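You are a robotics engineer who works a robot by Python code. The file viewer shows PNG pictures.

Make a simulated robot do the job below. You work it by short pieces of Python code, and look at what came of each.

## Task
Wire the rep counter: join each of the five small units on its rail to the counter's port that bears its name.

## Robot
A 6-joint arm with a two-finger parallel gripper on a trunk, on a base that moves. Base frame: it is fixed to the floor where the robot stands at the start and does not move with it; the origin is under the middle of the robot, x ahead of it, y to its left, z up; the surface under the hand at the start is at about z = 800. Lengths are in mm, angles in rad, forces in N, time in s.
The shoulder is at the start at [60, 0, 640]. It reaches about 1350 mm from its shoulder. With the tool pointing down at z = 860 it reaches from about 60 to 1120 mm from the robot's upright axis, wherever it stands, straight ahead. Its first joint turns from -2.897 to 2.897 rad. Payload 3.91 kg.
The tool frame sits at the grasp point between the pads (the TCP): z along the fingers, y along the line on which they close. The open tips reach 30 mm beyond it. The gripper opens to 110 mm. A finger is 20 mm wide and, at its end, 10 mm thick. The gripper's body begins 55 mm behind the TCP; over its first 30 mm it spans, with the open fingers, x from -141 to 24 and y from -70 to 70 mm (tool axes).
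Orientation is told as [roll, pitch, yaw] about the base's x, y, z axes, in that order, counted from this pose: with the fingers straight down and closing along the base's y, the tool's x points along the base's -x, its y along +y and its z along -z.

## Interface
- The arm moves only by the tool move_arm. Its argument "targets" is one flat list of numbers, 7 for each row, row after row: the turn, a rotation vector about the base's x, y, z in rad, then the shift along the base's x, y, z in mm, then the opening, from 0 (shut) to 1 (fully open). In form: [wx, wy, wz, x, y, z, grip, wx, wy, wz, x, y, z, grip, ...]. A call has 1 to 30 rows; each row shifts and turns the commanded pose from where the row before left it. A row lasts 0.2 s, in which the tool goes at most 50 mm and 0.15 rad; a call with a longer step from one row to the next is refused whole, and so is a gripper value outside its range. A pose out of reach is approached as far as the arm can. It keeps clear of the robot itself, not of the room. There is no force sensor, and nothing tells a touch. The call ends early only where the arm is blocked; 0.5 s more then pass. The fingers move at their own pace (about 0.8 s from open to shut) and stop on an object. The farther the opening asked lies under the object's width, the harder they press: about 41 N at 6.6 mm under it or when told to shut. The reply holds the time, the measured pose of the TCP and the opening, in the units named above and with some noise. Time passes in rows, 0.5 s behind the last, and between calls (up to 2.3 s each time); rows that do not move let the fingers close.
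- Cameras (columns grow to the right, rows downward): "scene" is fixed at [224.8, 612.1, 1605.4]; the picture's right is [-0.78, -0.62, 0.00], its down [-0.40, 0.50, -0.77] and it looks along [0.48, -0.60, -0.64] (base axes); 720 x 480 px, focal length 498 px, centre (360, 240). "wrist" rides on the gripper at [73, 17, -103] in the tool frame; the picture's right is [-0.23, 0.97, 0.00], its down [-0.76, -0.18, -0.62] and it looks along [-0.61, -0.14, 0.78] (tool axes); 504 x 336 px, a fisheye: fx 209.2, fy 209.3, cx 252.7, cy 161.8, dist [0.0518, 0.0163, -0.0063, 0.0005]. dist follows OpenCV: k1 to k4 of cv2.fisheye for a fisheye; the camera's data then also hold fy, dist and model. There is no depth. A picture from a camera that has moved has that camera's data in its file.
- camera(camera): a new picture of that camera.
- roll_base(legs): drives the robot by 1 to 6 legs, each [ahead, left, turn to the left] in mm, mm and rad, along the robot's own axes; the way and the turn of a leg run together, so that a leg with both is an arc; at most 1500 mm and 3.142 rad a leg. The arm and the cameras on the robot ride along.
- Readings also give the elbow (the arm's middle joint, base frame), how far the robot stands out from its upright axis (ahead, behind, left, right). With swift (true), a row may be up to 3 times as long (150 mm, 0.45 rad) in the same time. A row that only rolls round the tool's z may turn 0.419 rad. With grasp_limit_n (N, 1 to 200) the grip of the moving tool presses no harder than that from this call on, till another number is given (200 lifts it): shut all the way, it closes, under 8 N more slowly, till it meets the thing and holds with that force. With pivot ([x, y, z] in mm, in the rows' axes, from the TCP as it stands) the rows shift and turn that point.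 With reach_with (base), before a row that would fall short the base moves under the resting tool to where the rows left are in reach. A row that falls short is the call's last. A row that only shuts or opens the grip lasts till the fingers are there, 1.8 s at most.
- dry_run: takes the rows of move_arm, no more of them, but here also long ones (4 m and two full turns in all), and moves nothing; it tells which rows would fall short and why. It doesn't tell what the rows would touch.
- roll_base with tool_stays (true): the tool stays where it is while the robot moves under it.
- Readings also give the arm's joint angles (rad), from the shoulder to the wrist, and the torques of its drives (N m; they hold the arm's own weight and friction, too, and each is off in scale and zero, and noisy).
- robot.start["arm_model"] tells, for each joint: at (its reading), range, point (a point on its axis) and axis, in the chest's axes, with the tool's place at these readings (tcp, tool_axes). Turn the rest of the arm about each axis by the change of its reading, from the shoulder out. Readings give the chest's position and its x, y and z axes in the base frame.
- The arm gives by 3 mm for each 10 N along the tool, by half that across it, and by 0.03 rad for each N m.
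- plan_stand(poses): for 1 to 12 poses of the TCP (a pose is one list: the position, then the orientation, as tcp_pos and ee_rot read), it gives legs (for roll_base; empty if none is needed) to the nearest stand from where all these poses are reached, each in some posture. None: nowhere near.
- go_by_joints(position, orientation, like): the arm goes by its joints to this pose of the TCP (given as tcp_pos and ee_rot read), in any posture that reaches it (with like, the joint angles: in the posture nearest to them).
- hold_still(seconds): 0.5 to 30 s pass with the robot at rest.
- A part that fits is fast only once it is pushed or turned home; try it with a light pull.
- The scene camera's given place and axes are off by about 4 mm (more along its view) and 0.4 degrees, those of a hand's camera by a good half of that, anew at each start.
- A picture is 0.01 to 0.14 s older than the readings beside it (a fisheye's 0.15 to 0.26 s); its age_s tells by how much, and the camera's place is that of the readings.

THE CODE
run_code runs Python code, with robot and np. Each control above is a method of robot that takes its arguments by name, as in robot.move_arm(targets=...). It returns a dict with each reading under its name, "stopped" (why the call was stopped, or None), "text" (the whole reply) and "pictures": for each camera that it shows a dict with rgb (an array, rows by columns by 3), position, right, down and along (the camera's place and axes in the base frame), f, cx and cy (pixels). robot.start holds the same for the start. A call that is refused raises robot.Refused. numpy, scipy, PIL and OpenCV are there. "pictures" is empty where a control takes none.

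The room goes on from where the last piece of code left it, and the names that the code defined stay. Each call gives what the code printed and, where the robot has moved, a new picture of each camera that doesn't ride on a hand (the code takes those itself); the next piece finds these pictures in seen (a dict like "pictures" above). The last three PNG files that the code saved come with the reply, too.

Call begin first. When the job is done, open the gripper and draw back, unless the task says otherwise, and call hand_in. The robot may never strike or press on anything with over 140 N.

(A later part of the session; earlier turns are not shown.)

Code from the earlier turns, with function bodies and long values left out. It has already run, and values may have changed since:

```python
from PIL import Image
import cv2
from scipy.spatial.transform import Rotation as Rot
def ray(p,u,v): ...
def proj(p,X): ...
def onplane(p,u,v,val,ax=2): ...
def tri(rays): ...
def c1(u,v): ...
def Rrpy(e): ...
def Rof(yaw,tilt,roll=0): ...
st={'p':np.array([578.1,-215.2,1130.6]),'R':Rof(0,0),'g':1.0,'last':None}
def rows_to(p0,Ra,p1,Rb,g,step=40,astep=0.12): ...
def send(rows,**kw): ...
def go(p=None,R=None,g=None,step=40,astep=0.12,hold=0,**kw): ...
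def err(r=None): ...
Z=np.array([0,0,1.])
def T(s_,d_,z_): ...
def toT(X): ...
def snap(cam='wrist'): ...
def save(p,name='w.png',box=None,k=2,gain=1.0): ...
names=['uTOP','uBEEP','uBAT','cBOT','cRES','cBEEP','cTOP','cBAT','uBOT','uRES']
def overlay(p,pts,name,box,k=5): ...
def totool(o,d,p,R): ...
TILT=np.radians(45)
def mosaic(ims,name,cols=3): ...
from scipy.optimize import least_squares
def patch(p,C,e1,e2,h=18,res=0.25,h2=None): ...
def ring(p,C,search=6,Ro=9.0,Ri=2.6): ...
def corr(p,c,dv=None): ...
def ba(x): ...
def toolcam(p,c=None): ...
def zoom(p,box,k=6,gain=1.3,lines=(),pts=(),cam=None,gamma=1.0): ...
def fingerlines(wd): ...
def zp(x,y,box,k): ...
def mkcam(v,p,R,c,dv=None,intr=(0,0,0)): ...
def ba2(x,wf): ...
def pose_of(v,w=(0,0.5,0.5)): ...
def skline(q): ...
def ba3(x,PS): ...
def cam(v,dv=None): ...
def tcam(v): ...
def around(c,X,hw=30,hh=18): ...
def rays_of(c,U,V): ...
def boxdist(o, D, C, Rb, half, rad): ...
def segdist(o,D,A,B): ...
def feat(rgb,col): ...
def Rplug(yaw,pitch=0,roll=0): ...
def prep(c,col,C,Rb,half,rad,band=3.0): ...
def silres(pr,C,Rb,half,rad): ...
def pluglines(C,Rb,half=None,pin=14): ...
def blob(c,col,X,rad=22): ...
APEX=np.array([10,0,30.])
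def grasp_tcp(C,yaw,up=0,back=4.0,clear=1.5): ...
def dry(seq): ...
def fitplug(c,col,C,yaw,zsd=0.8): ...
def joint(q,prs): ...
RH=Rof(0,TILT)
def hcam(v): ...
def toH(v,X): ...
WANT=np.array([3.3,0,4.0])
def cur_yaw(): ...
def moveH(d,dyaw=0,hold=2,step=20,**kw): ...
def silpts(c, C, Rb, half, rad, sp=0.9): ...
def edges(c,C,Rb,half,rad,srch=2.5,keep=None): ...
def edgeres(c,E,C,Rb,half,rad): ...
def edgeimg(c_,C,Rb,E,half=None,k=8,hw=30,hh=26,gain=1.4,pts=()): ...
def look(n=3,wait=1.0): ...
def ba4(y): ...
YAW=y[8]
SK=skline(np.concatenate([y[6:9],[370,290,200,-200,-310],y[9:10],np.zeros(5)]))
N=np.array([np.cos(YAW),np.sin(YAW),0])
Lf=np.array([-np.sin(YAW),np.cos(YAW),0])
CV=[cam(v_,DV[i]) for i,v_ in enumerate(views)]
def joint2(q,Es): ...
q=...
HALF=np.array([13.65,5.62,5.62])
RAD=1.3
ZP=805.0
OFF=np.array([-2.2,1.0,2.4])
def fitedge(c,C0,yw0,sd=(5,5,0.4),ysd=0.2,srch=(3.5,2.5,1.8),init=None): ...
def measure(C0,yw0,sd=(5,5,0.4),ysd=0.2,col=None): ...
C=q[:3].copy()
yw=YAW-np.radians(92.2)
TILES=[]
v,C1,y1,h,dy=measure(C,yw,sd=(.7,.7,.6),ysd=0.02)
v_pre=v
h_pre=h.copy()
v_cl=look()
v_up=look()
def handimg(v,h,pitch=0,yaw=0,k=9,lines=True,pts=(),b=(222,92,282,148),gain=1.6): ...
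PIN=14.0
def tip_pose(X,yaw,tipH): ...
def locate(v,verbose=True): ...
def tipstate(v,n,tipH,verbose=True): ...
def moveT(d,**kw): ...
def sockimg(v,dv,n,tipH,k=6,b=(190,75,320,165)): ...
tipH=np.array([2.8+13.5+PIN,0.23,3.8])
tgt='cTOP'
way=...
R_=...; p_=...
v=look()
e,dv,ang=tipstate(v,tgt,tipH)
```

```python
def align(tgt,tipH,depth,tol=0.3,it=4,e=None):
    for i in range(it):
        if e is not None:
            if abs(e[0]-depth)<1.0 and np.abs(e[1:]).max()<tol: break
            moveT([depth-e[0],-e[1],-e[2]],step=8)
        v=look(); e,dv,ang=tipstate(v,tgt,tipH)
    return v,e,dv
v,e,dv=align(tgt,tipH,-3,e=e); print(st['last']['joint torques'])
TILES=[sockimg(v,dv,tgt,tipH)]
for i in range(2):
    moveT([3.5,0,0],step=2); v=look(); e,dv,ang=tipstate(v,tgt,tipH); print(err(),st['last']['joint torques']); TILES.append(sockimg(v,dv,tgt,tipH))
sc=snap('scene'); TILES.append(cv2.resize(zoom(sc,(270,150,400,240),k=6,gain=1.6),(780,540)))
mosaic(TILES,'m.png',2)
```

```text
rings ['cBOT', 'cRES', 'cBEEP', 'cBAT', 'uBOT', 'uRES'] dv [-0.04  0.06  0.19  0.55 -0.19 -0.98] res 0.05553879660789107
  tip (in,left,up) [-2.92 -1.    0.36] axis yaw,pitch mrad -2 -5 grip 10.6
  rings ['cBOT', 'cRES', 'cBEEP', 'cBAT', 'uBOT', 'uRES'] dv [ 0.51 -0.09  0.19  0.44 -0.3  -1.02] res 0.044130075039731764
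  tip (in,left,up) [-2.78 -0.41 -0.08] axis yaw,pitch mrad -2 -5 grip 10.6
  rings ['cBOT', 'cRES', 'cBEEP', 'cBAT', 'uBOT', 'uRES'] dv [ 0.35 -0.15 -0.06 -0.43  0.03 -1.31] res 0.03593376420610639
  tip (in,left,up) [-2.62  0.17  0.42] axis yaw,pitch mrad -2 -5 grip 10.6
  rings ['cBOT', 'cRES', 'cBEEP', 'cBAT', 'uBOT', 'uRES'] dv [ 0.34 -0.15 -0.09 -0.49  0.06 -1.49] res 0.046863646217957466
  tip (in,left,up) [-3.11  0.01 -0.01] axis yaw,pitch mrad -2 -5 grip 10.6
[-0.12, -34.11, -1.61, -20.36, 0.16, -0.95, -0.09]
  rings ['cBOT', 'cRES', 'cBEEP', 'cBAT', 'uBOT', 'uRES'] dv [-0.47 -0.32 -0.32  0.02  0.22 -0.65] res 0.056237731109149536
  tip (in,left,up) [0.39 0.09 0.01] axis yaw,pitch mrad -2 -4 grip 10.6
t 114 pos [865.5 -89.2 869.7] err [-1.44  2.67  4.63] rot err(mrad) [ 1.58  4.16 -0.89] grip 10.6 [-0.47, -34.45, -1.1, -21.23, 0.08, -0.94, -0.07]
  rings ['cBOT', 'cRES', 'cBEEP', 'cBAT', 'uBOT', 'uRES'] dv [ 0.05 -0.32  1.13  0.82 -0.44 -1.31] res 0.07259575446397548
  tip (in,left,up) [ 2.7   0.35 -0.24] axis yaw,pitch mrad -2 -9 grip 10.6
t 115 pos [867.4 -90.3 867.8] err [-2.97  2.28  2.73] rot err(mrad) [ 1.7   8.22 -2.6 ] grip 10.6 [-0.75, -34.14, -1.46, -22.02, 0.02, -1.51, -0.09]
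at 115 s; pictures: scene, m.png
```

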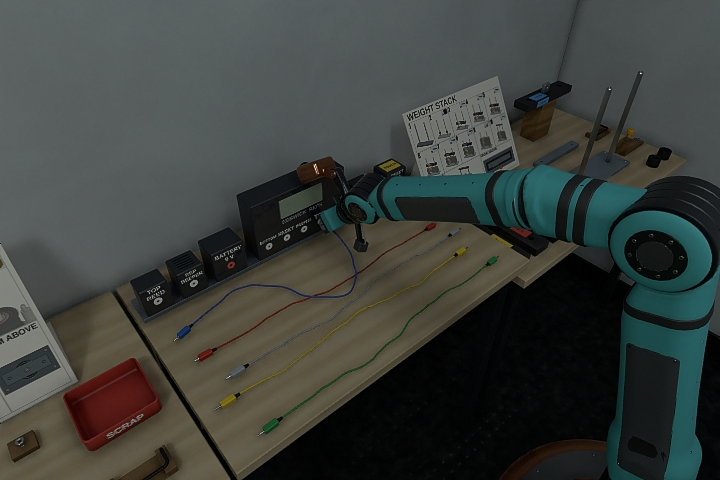

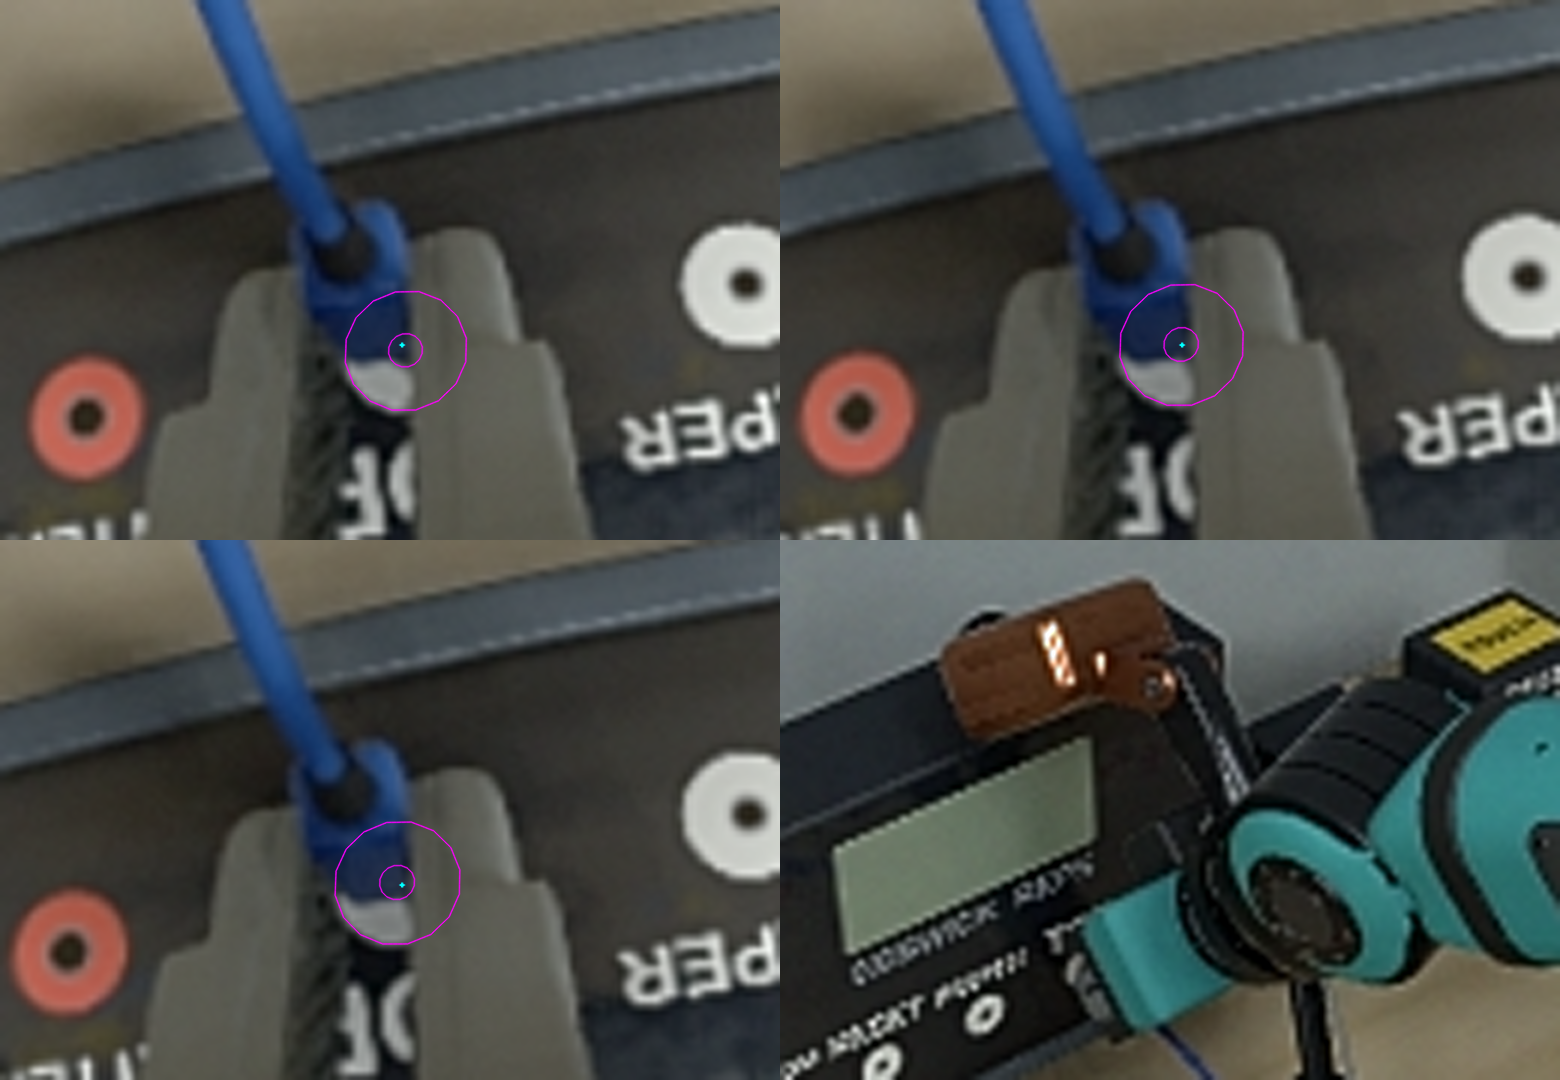

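```python
def torq(n=4):
    return np.mean([robot.hold_still(seconds=0.5)['joint torques'] for i in range(n)],0)
TILES=[]
for i in range(2):
    moveT([2,0,0],step=2); v=look(); e,dv,ang=tipstate(v,tgt,tipH); print(err(),torq()); TILES.append(sockimg(v,dv,tgt,tipH))
mosaic(TILES,'m.png',2)
```

```text
rings ['cBOT', 'cRES', 'cBEEP', 'cBAT', 'uBOT'] dv [-0.02 -0.77 -0.08 -0.15  0.04 -1.26] res 0.04711523577043408
  tip (in,left,up) [ 3.79  0.35 -0.28] axis yaw,pitch mrad -3 -7 grip 10.6
t 117 pos [868.1 -89.7 869.1] err [-4.23  3.28  4.03] rot err(mrad) [ 1.29  6.27 -2.6 ] grip 10.6 [ -0.5  -32.71  -1.44 -21.78   0.05  -1.51  -0.09]
  rings ['cBOT', 'cRES', 'cBEEP', 'cBAT', 'uBOT', 'uRES'] dv [ 0.42  0.3   0.2  -1.64  0.1  -1.64] res 0.07180750284430815
  tip (in,left,up) [ 6.52  0.33 -0.24] axis yaw,pitch mrad -3 -12 grip 10.6
t 120 pos [870.7 -91.9 868.7] err [-3.59  1.48  3.63] rot err(mrad) [ 3.9  11.85 -1.19] grip 10.6 [ -0.7  -34.75  -1.3  -22.69   0.05  -1.89  -0.12]
at 122 s; pictures: scene, m.png
```

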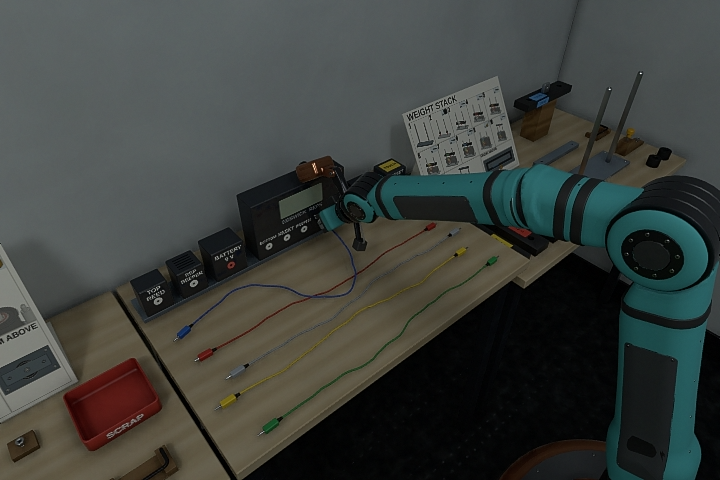

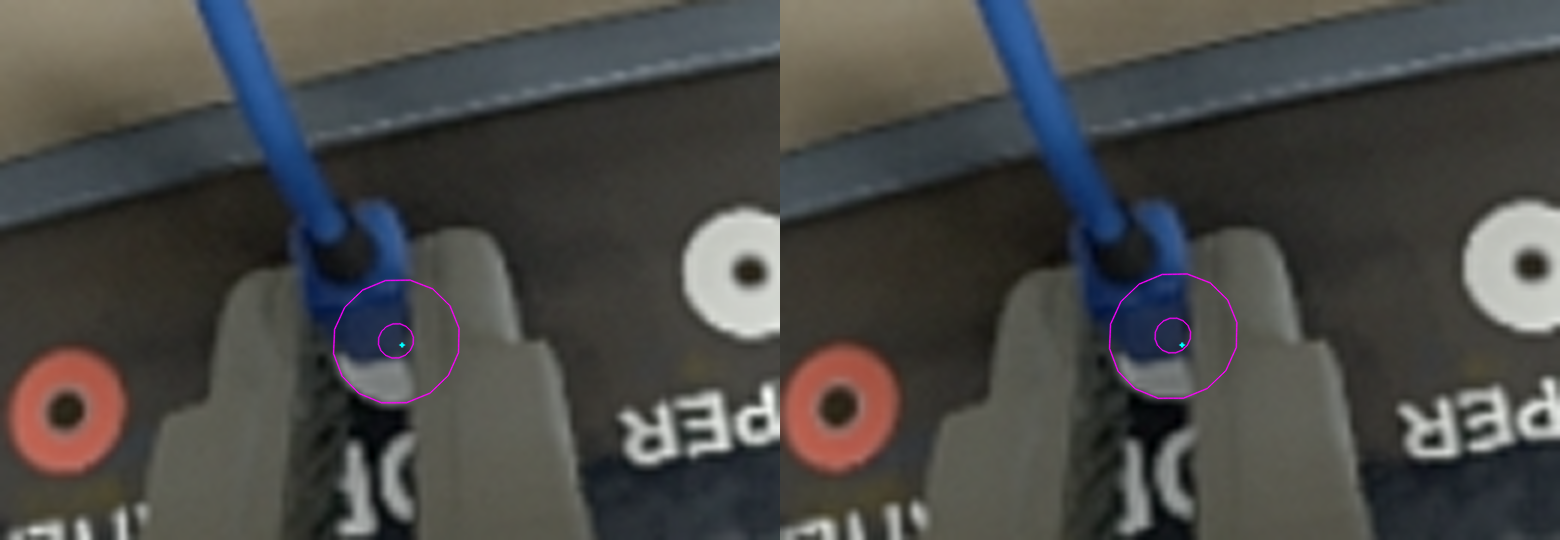

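```python
TILES=[]
for i in range(6):
    moveT([2.5,0,0],step=2.5); v=look(); e,dv,ang=tipstate(v,tgt,tipH,False); tq=torq(2); print(e,ang*1000,tq); TILES.append(sockimg(v,dv,tgt,tipH,k=4))
    if tq[5]<-4.2: break
mosaic(TILES,'m.png',3)
```

```text
[ 7.93  0.33 -0.24] [ -3.23 -11.01] [ -0.58 -33.27  -1.07 -23.73   0.    -2.42  -0.12]
[ 9.12  0.32 -0.24] [ -1.43 -13.9 ] [  1.11 -32.84  -1.4  -25.    -0.25  -2.95  -0.1 ]
[11.75  0.31 -0.21] [ -3.38 -11.37] [ -0.48 -33.34  -1.36 -24.06  -0.02  -2.46  -0.16]
[13.05  0.32 -0.24] [ -3.18 -15.23] [ -0.64 -32.55  -1.5  -25.27  -0.01  -3.17  -0.11]
[13.07  0.31 -0.28] [ -3.36 -19.91] [ -0.89 -29.94  -1.24 -28.01  -0.1   -4.49  -0.09]
at 135 s; pictures: scene, m.png
```

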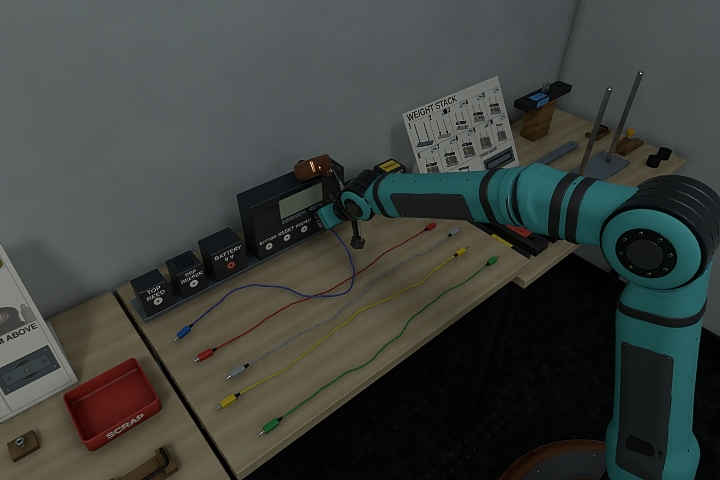

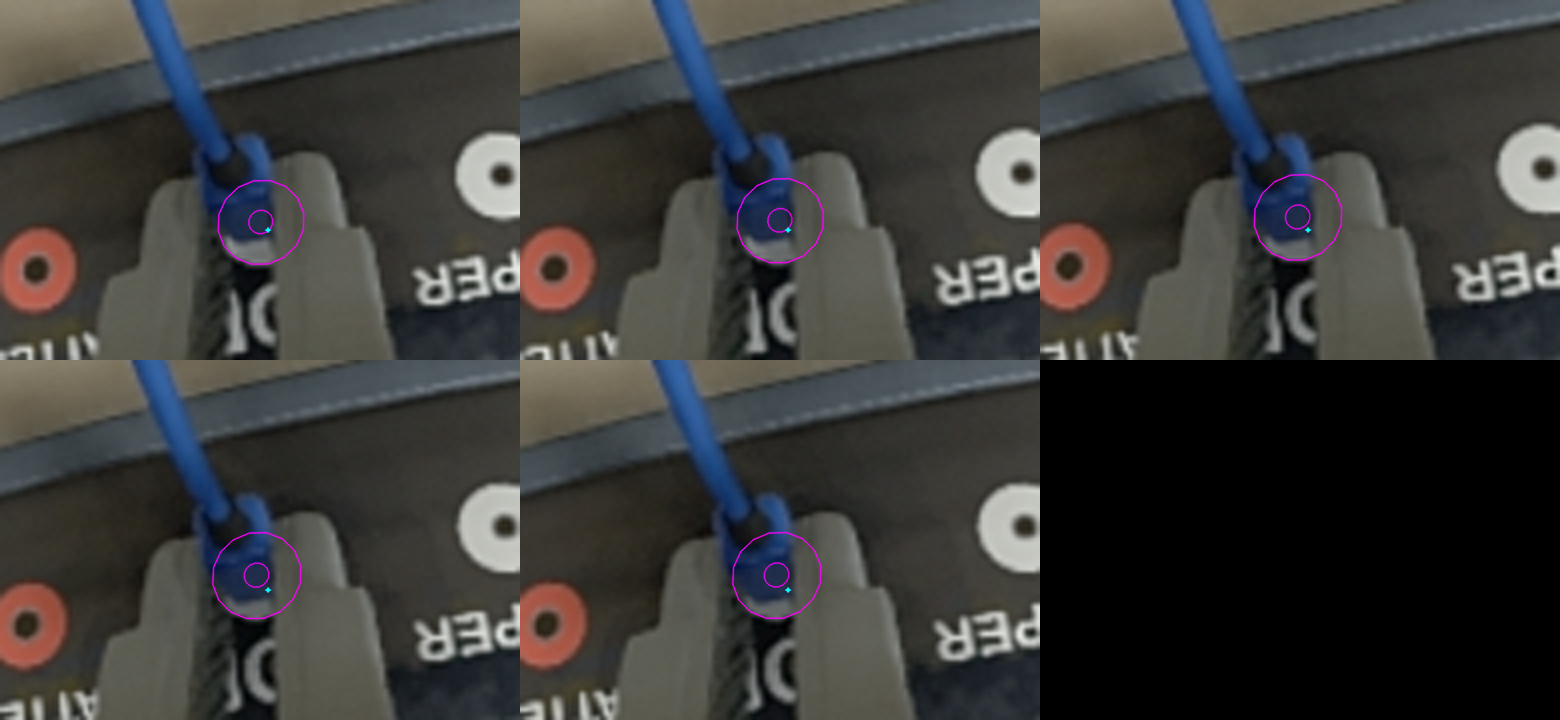

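```python
def step(d):
    moveT([d,0,0],step=2.5); v=look(); e,dv,ang=tipstate(v,tgt,tipH,False); tq=torq(2); print('%+.1f'%d,e,ang*1000,tq[[1,3,5]]); return v,e,dv,tq
v,e,dv,tq=step(2.5)
v,e,dv,tq=step(-5)
v,e,dv,tq=step(-4)
v,e,dv,tq=step(-1.5)
```

```text
+2.5 [13.09  0.32 -0.3 ] [ -2.85 -24.2 ] [-28.8  -30.27  -5.69]
-5.0 [13.09  0.31 -0.27] [ -1.03 -17.75] [-31.23 -25.35  -3.13]
-4.0 [13.03  0.29 -0.18] [ 0.51 -6.73] [-34.65 -20.71  -0.96]
-1.5 [13.02  0.27 -0.18] [-0.74 -3.25] [-34.62 -19.09  -0.19]
at 145 s; pictures: scene
```

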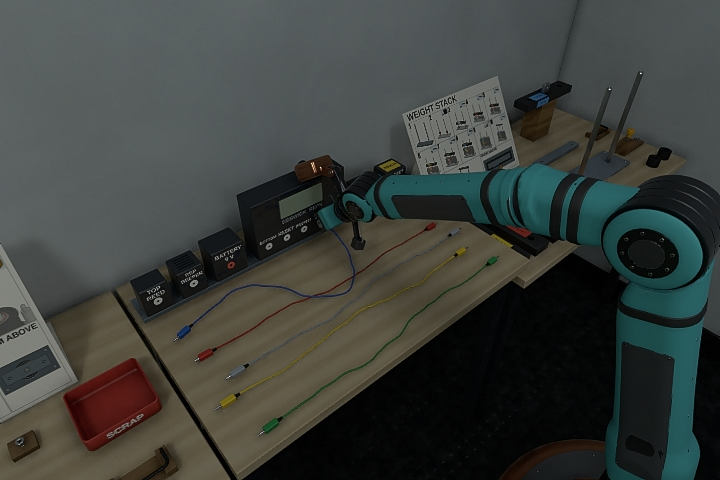

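```python
moveT([1.5,0,0]); go(g=0.22); v=look(); e,dv,ang=tipstate(v,tgt,tipH)
moveT([-25,0,35],step=10)
go(T(-90,95,905),Rof(YAW+np.radians(35),np.radians(35)),g=0.7,step=25)
v=look(); p_,R_,dv=locate(v); c=cam(v,dv)
Cs=SK[tgt]-N*13.65
C1,y1,E,rms=fitedge(c,Cs,YAW,sd=(3,3,3),ysd=.05); print(toT(C1)-toT(Cs),np.degrees(y1-YAW),rms)
save(v,k=2,gain=1.3)
mosaic([zoom(c,around(c,Cs,36,32),k=9,gain=1.5,gamma=.8),edgeimg(c,Cs,Rplug(YAW),E,k=9,hw=36,hh=32)],'m.png',2)
```

```text
rings ['cBOT', 'cRES', 'cBEEP', 'uBOT'] dv [-0.62 -0.65  0.43 -0.04 -0.02 -1.15] res 0.04552343122259117
  tip (in,left,up) [13.26 -0.74 -0.61] axis yaw,pitch mrad 1 -3 grip 24.8
  rings ['uBAT', 'cBEEP', 'uBOT'] dv [ 0.66 -0.25 -0.05 -1.13 -0.1   0.06] res 0.0481979785205624
[-2.6  -0.13  3.43] -1.9671800982597707 0.4148907066422932
at 151 s; pictures: scene, w.png, m.png
```

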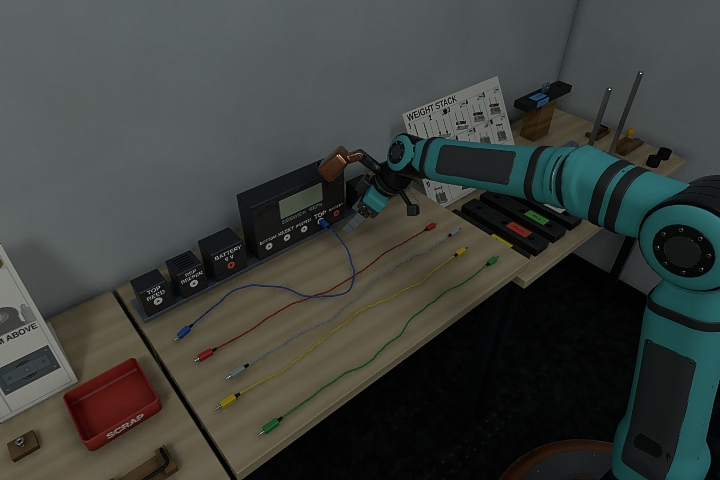

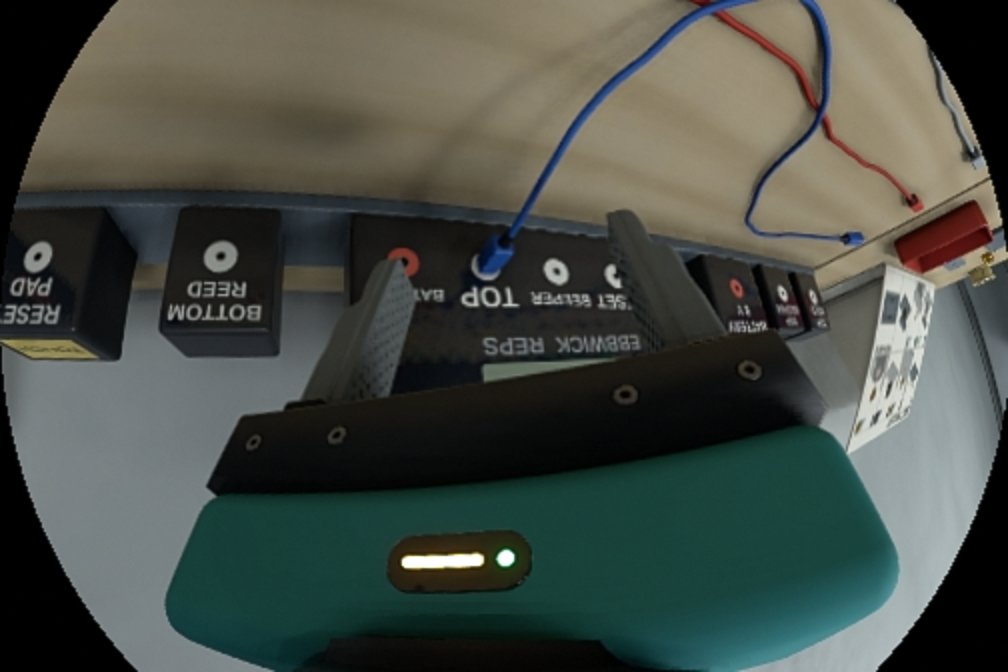

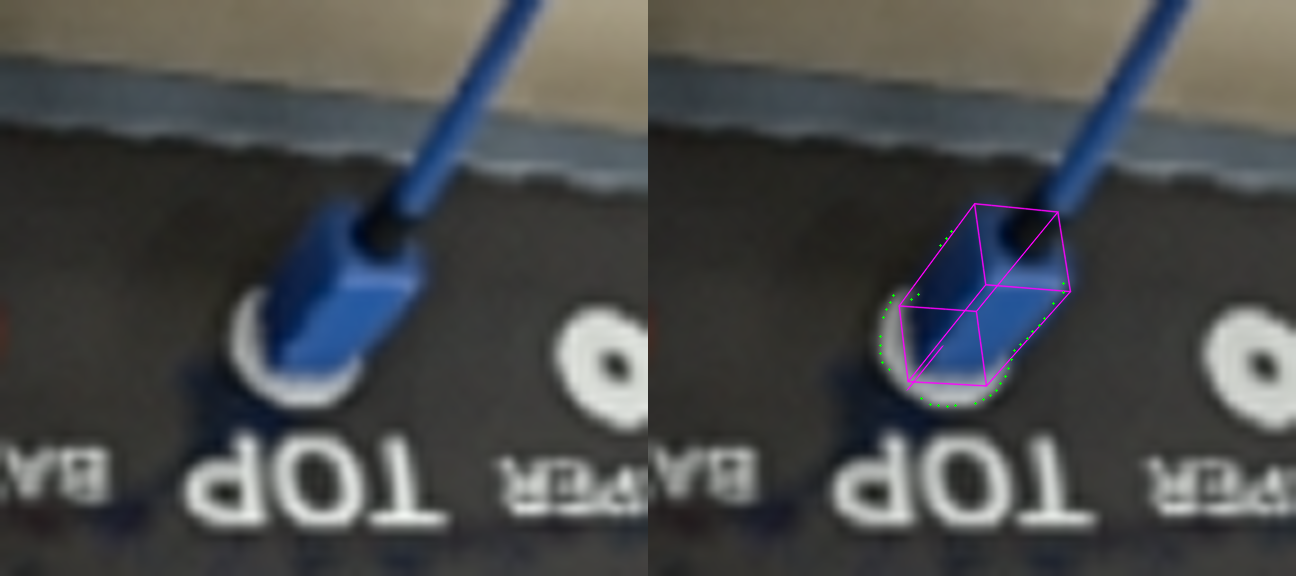

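```python
TILES=[]
go(T(-60,130,930),Rof(YAW,np.radians(35)),g=0.0,step=25)
go(T(-110,100,900),Rof(YAW-np.radians(88),np.radians(25)),step=25)
for s_,z_ in((-110,900),(-60,895)):
    go(T(s_,92,z_),Rof(YAW-np.radians(88),np.radians(25)),step=25)
    v=look(); c=cam(v); print(toT(c['position']))
    TILES+=[zoom(c,around(c,Cs,36,32),k=9,gain=1.5,gamma=.8),edgeimg(c,Cs,Rplug(YAW),[],k=9,hw=36,hh=32,pts=[SK[tgt]+9*(Lf*np.cos(t)+Z*np.sin(t)) for t in np.arange(0,6.2,.52)])]
mosaic(TILES,'m.png',2)
```

```text
[  5.99  78.13 966.67]
[ 55.44  79.56 961.18]
at 161 s; pictures: scene, m.png
```

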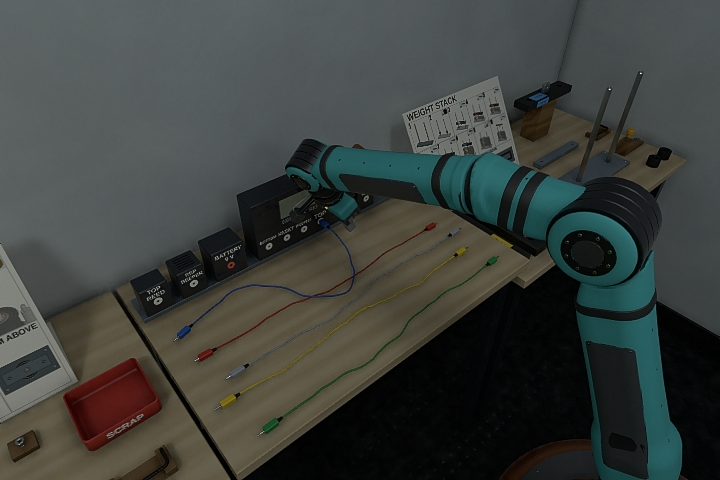

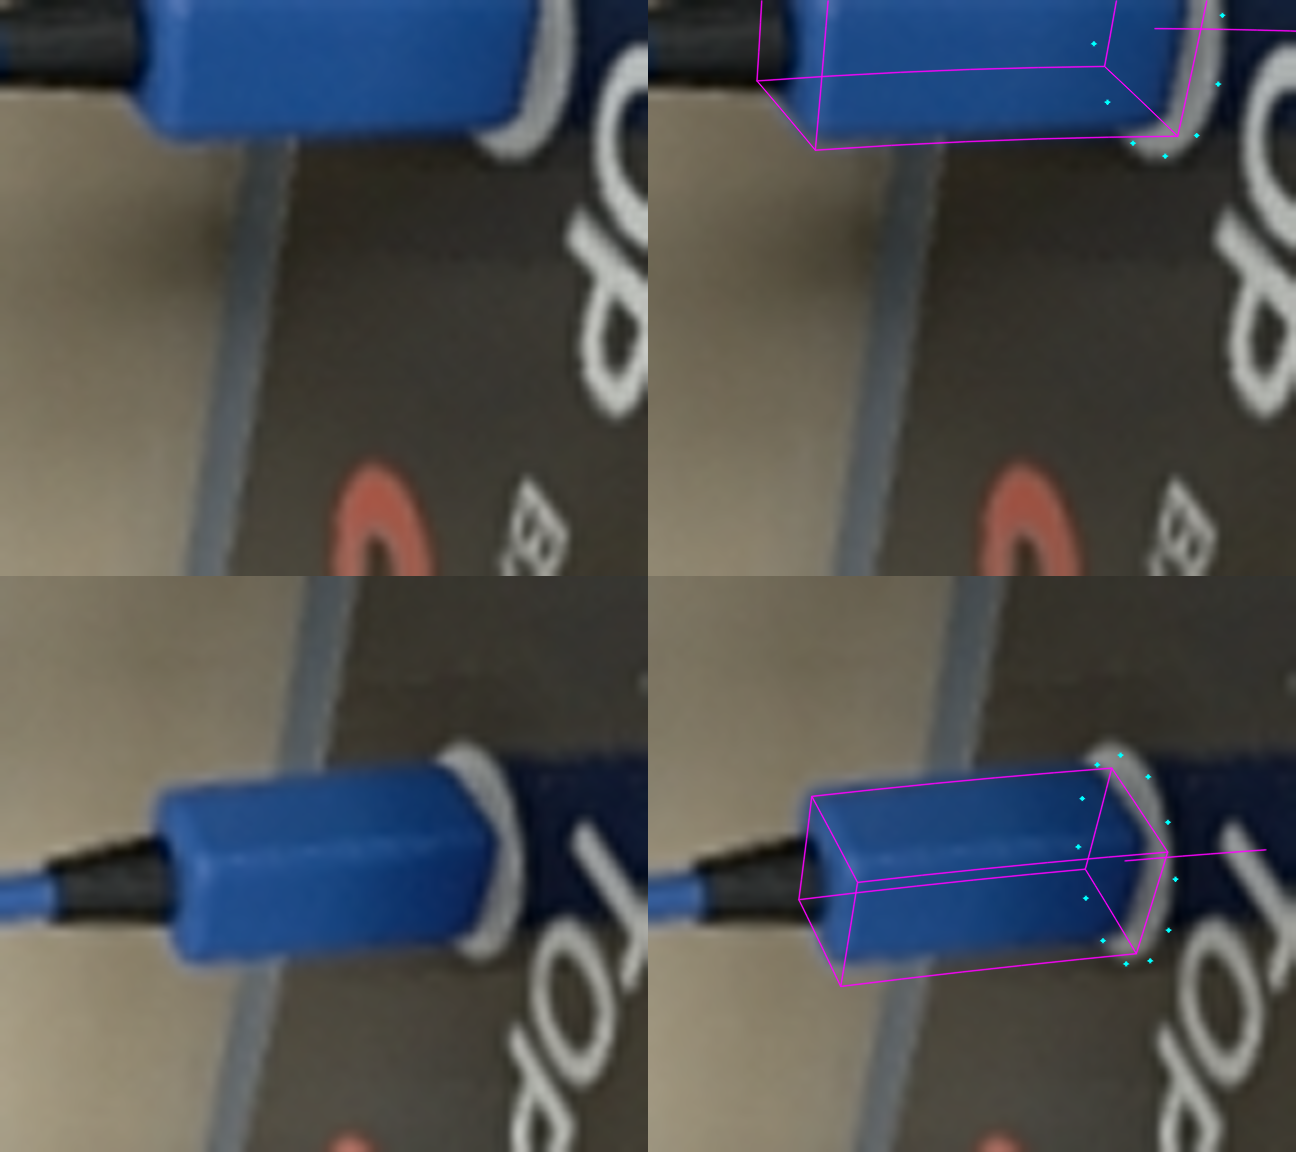

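```python
def scene_plug(col,uv,tipuv,sc=None):
    sc=sc or snap('scene'); f=feat(sc['rgb'],col); u,v_=int(uv[0]),int(uv[1]); r=12
    sub=cv2.GaussianBlur(f[v_-r:v_+r+1,u-r:u+r+1],(0,0),1.0); th=(sub.max()+np.median(sub))/2
    m=cv2.morphologyEx((sub>th).astype(np.uint8),cv2.MORPH_OPEN,np.ones((3,3),np.uint8)); V,U=np.nonzero(m)
    P=np.array([onplane(sc,a+u-r+.5,b+v_-r+.5,ZP+1) for a,b in zip(U,V)]); C=P.mean(0)-[2.7,2.4,1]
    d=onplane(sc,*tipuv,ZP+1)-P.mean(0); yw=np.arctan2(d[1],d[0]); print(col,C,toT(C),'yaw',np.degrees(yw-YAW))
    return C,yw
sc=snap('scene'); Image.fromarray(zoom(sc,(150,300,290,440),k=7,gain=1.5)).save('s1.png')
C,yw=scene_plug('blue',(184,332),(173.5,341),sc)
go(T(-60,160,950),Rof(YAW-0.6,TILT),step=30); go(T(150,180,950),Rof(YAW+0.6,TILT),g=0.3)
p_,R_=grasp_tcp(C,yw,90,back=3.3); print(dry([(p_,R_),grasp_tcp(C,yw)])); go(p_-OFF,R_,step=30)
TILES=[]; v,C1,y1,h,dy=measure(C,yw,col='blue'); print(toT(C1),np.degrees(y1-YAW)); save(v,k=2,gain=1.3); mosaic(TILES,'m.png',1)
```

```text
blue [914.64 316.35 805.  ] [358.02  76.89 805.  ] yaw 107.87560840188813
every row is in reach
plug [914.63 316.22 805.03] inH [  1.81   0.43 -84.82] dyaw 0.9 res 0.20 apex z 889.8
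[357.89  76.87 805.03] 108.81040076694245
at 170 s; pictures: scene, s1.png, w.png, m.png
```

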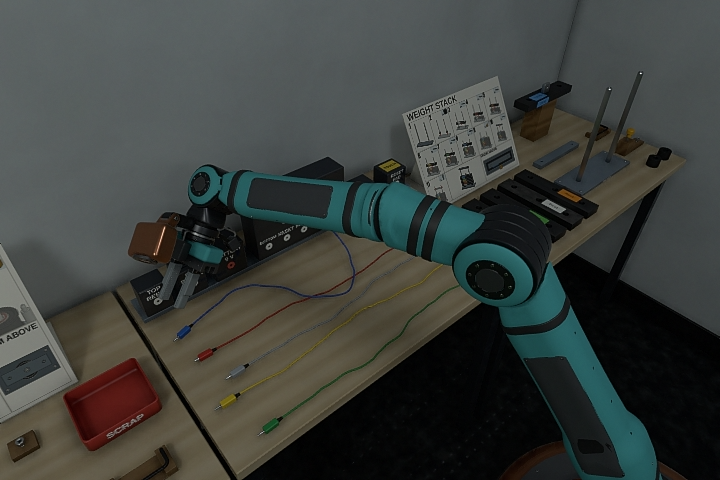

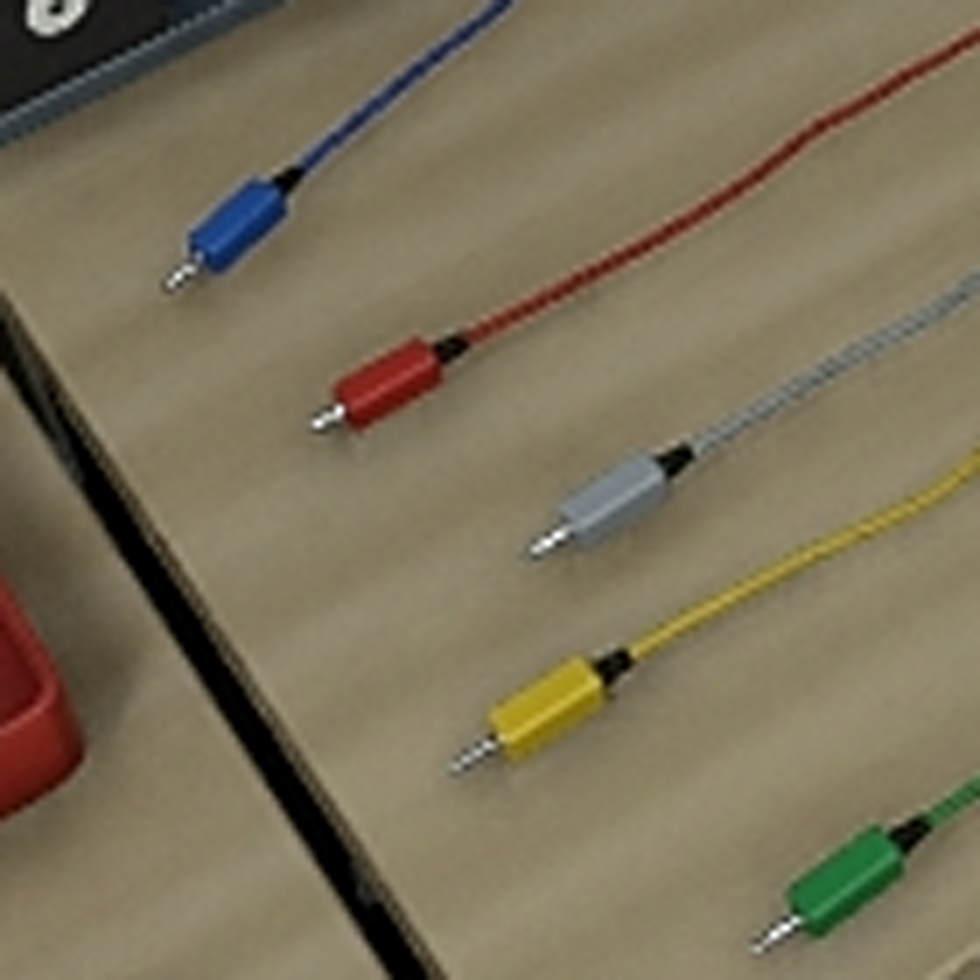

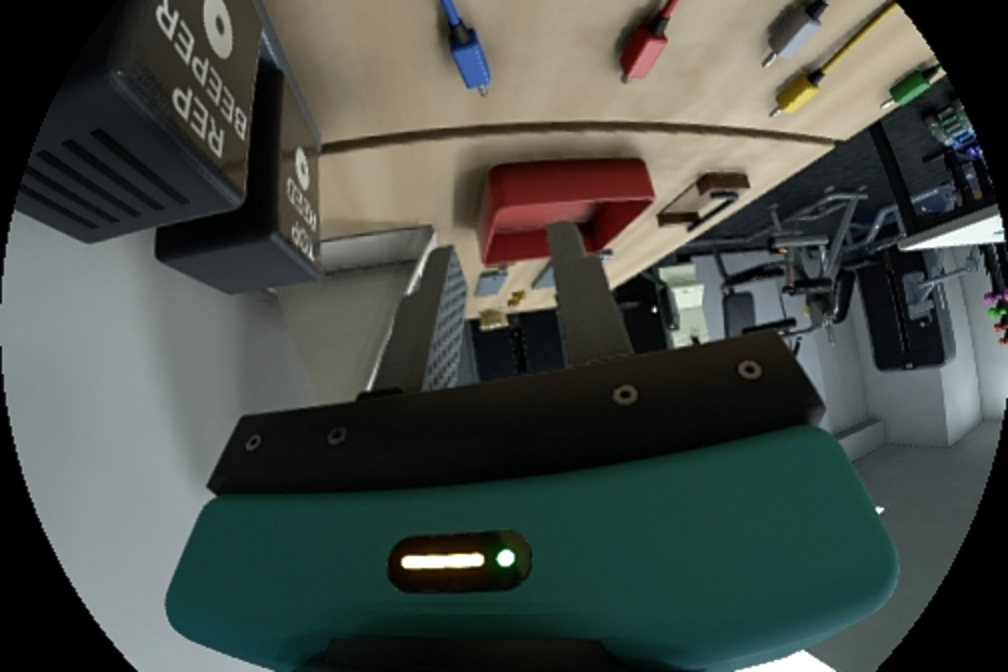

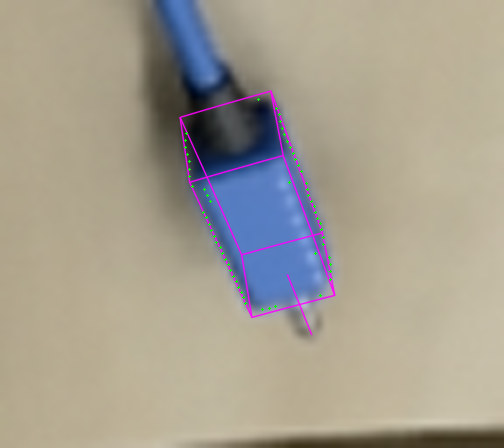

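```python
tc=tcam(v)
for uv in((104,244),(413,204),(84,300),(449,285)):
    o_,d_=ray(tc,*uv); print(o_+d_*(24-o_[0])/d_[0])
def hand_pts(p,R,wd=40):
    pts=[[x,y,z] for x in(-26,26) for y in(-72,0,72) for z in(-55,-85,-115)]+[[x,y,z] for x in(-141,-100) for y in(-45,60) for z in(-55,-120)]
    pts+=[[73+a,17+b,-103+c_] for a in(-15,30) for b in(-20,20) for c_ in(-30,15)]+[[x,y,z] for x in(-55,55) for y in(-60,60) for z in(-160,-260)]
    pts+=[[x,sg*(wd/2+t),z] for x in(-10,10) for sg in(-1,1) for t,z in((10,30),(15,0),(20,-40))]
    return p+np.array(pts,float)@R.T
BOX=[(-132,132,972),(160,240,898),(258,322,890),(340,402,890),(-232,-168,890),(-345,-275,890)]
def clearance(p,R,wd=40):
    P=np.array([toT(X) for X in hand_pts(p,R,wd)]); best=(1e9,)
    for s0,s1,zt in BOX+[(-2000,2000,-1)]:
        if zt<0: d=P[:,1]+80
        else: d=np.linalg.norm(np.maximum(0,np.stack([np.maximum(s0-P[:,0],P[:,0]-s1),P[:,1],P[:,2]-zt],1)),axis=1)
        i=d.argmin()
        if d[i]<best[0]: best=(round(d[i],1),(s0,s1),P[i].round())
    return best
Cg=C1-N*8; yg=YAW+np.radians(84)
for up in(60,30,0): print(clearance(*grasp_tcp(Cg,yg,up,back=1),46))
p_,R_=grasp_tcp(Cg,yg,85,back=1); go(p_-OFF,R_,g=0.43,step=20)
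p_,R_=grasp_tcp(Cg,yg,12,back=1); go(p_-OFF,R_,step=15)
TILES=[]; v,C2,y2,h,dy=measure(C1,y1,sd=(.7,.7,.6),ysd=.02); save(v,k=2,gain=1.2)
```

```text
[ 24.   -52.65 -74.71]
[ 24.    54.9  -74.34]
[ 24.   -50.59 -97.49]
[ 24.    52.97 -99.2 ]
(np.float64(28.4), (258, 322), array([278.,  21., 909.]))
(np.float64(20.8), (258, 322), array([278.,  21., 879.]))
(np.float64(17.0), (258, 322), array([315.,  17., 886.]))
plug [914.96 315.89 805.  ] inH [-0.49 -9.01 -7.5 ] dyaw 24.7 res 0.10 apex z 812.5
at 174 s; pictures: scene, w.png
```

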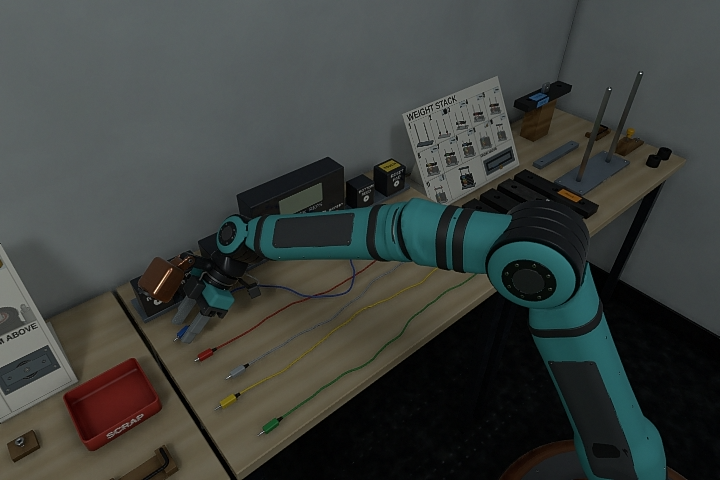

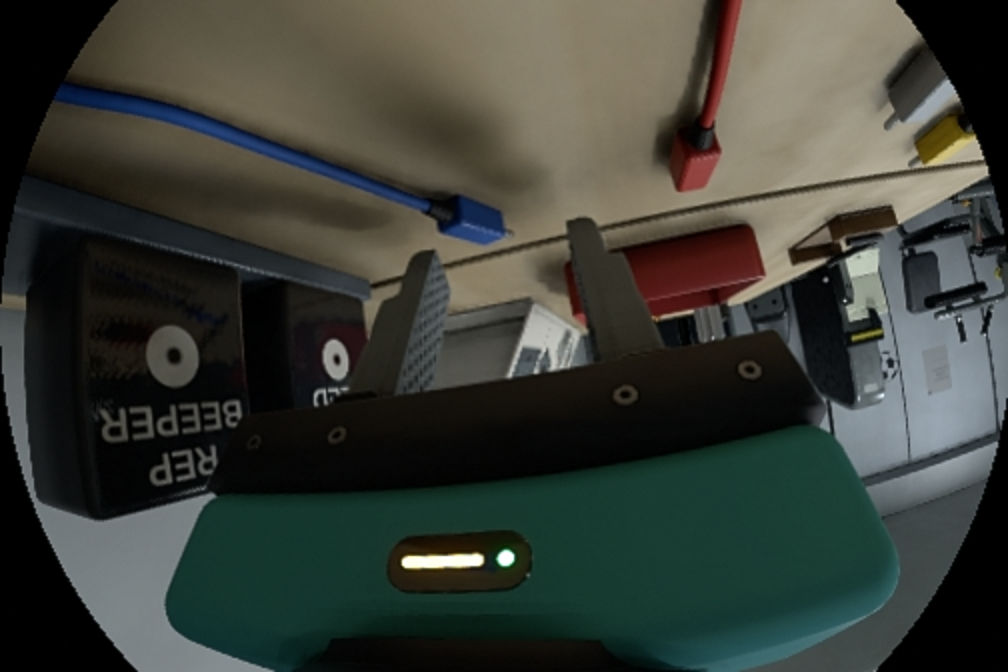

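```python
moveH([-3,-1,-11.3],hold=0)
for g in(0.36,0.29,0.22,0.15): go(g=g)
go(g=0); v=look(); print(err())
TILES=[handimg(v,WANT,k=6,b=(190,75,320,165))]
moveH([0,0,6],hold=0)
p_,R_=grasp_tcp(T(385,85,ZP),YAW+np.radians(55),6,back=3.3); print(clearance(p_,R_)); OFF=np.array(st['last']['tcp_pos'])-st['p']
go(p_-OFF,R_,step=10,astep=.08); moveH([0,0,-6],hold=0); v=look(); print(err()); TILES.append(handimg(v,WANT,k=6,b=(190,75,320,165)))
go(g=0.3); v=look(); TILES.append(handimg(v,WANT,k=6,b=(190,75,320,165)))
moveH([0,0,60],hold=0); v=look(); TILES.append(zoom(v,(180,20,310,110),k=6))
mosaic(TILES,'m.png',2)
```

```text
t 179 pos [901.6 302.6 829. ] err [-2.86  3.37  1.89] rot err(mrad) [1.22 1.84 1.45] grip 11.0
(np.float64(47.8), (258, 322), array([313.,  48., 892.]))
t 183 pos [900.3 333.5 830. ] err [-1.3   2.95  3.2 ] rot err(mrad) [-3.5  -5.54  0.1 ] grip 10.9
at 187 s; pictures: scene, m.png
```

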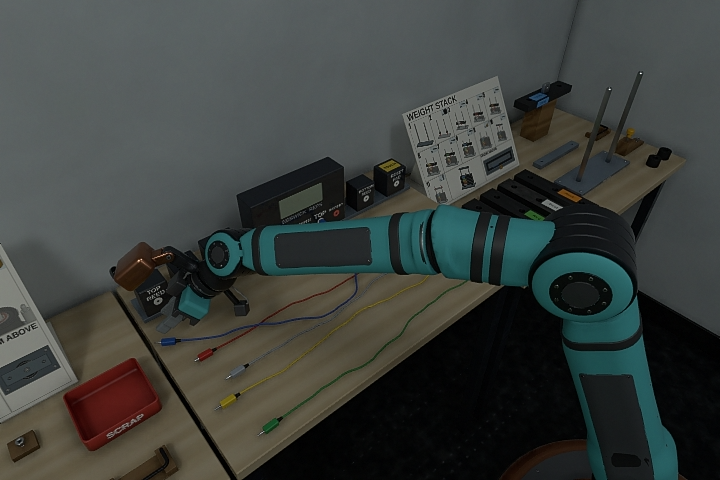

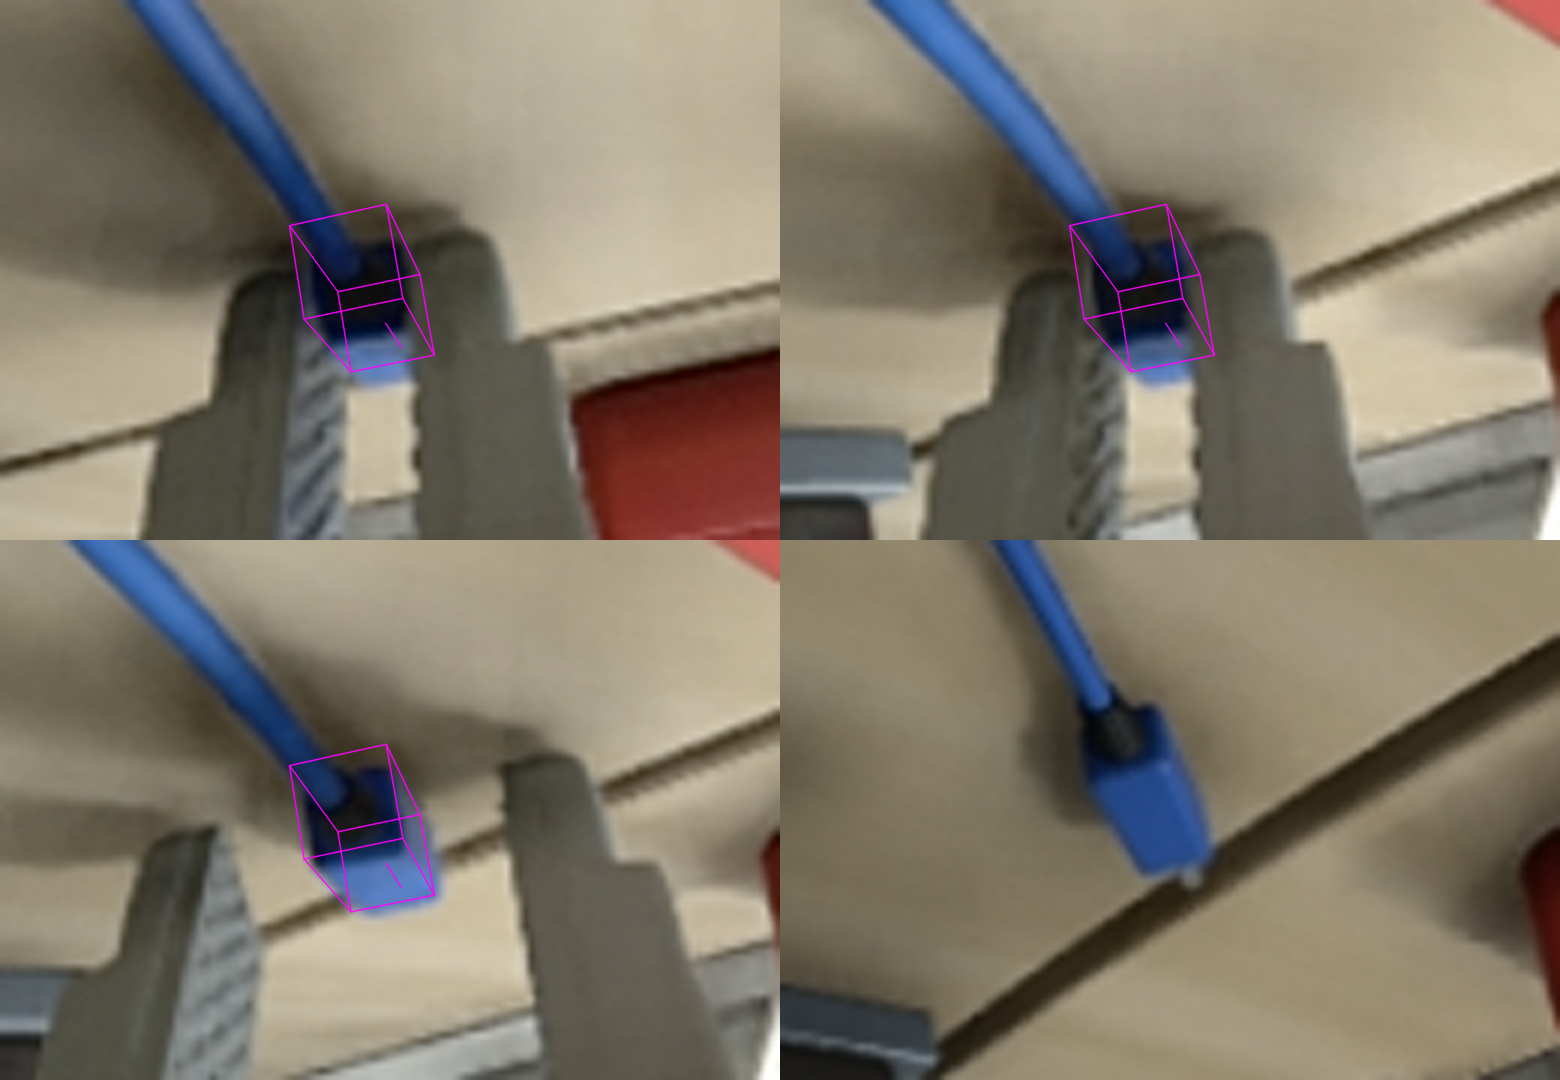

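```python
def trace(pts,z=802):
    sc=seen['scene']; return np.array([toT(onplane(sc,u,v_,z)-[2.7,2.4,0])[:2] for u,v_ in pts]).round()
print(trace([(258,324),(290,320),(325,316),(350,300),(357,280)])); print('edge',trace([(240,478),(520,268),(115,290)],799))
def resync():
    global OFF
    OFF=0.5*OFF+0.5*(np.array(st['last']['tcp_pos'])-st['p'])
C,yw=scene_plug('red',(205,355),(195,361))
go(T(330,170,930),Rof(YAW+np.radians(50),TILT),step=25)
go(T(350,90,925),Rof(YAW+np.radians(10),np.radians(25)),g=1.0,step=25); vs=look(); cs=cam(vs)
go(T(330,170,935),Rof(YAW+np.radians(50),TILT),g=0.3,step=25)
p_,R_=grasp_tcp(C,yw,70,back=3.3); go(p_-OFF,R_,step=25)
TILES=[]; v,C1,y1,h,dy=measure(C,yw,col='red'); print(toT(C1),np.degrees(y1-YAW))
C2,y2,E,rms=fitedge(cs,C1,y1,sd=(2,2,.4)); print(C2,np.degrees(y2-YAW),rms)
ax=Rplug(y2)[:,0]
TILES.append(edgeimg(cs,C2,Rplug(y2),E,k=7,hw=36,hh=32,pts=[C2+ax*(13.5+a) for a in(8,10,12)]))
c=cam(v); ax=Rplug(y1)[:,0]; TILES.append(edgeimg(c,C1,Rplug(y1),[],k=14,hw=18,hh=16,pts=[C1+ax*(13.5+a) for a in(8,10,12)]))
mosaic(TILES,'m.png',3)
```

```text
[[229. 153.]
 [172. 187.]
 [109. 225.]
 [ 39. 223.]
 [-12. 185.]]
edge [[ 418.  409.]
 [-335.  399.]
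 [ 423. -142.]]
red [834.32 324.55 805.  ] [349.91 157.21 805.  ] yaw 92.26796723844491
plug [834.3  324.38 805.02] inH [  3.7   -0.19 -65.82] dyaw -2.6 res 0.20 apex z 870.9
[349.74 157.2  805.02] 89.68975056286493
Traceback (most recent call last):
  File "code32", line 14, in <module>
    C2,y2,E,rms=fitedge(cs,C1,y1,sd=(2,2,.4)); print(C2,np.degrees(y2-YAW),rms)
                ~~~~~~~^^^^^^^^^^^^^^^^^^^^^^
  File "code20", line 11, in fitedge
    o=least_squares(f,q,x_scale=[1,1,1,.05]); q=o.x
  File "code20", line 8, in f
    r=edgeres(c,E,q[:3],Rplug(q[3]),HALF,RAD)/0.5
      ~~~~~~~^^^^^^^^^^^^^^^^^^^^^^^^^^^^^^^^
  File "code16", line 30, in edgeres
    X=C+(sg*(np.array(half)-rad))@Rb.T+n*rad
         ~~^^~~~~~~~~~~~~~~~~~~~
ValueError: operands could not be broadcast together with shapes (0,) (3,)
at 196 s; pictures: scene
```

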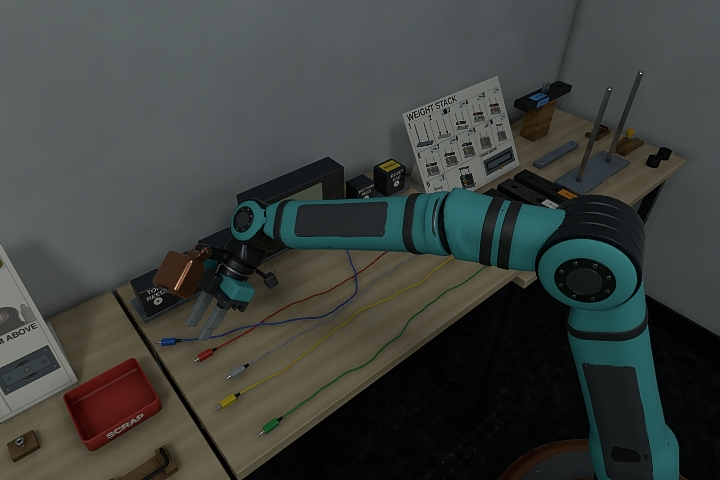

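```python
cs=CV[9]; C2,y2,E,rms=fitedge(cs,C1,y1,sd=(2,2,.4)); print(C2,np.degrees(y2-YAW),rms)
ax=Rplug(y2)[:,0]
TILES=TILES[:1]+[edgeimg(cs,C2,Rplug(y2),E,k=14,hw=18,hh=16,pts=[C2+ax*(13.5+a) for a in(8,10,12)])]
c=cam(v); ax=Rplug(y1)[:,0]; TILES.append(edgeimg(c,C1,Rplug(y1),[],k=14,hw=18,hh=16,pts=[C1+ax*(13.5+a) for a in(8,10,12)]))
mosaic(TILES,'m.png',3)
```

```text
[835.06 324.57 805.07] 89.66622626561677 0.1077761440772506
at 196 s; pictures: m.png
```

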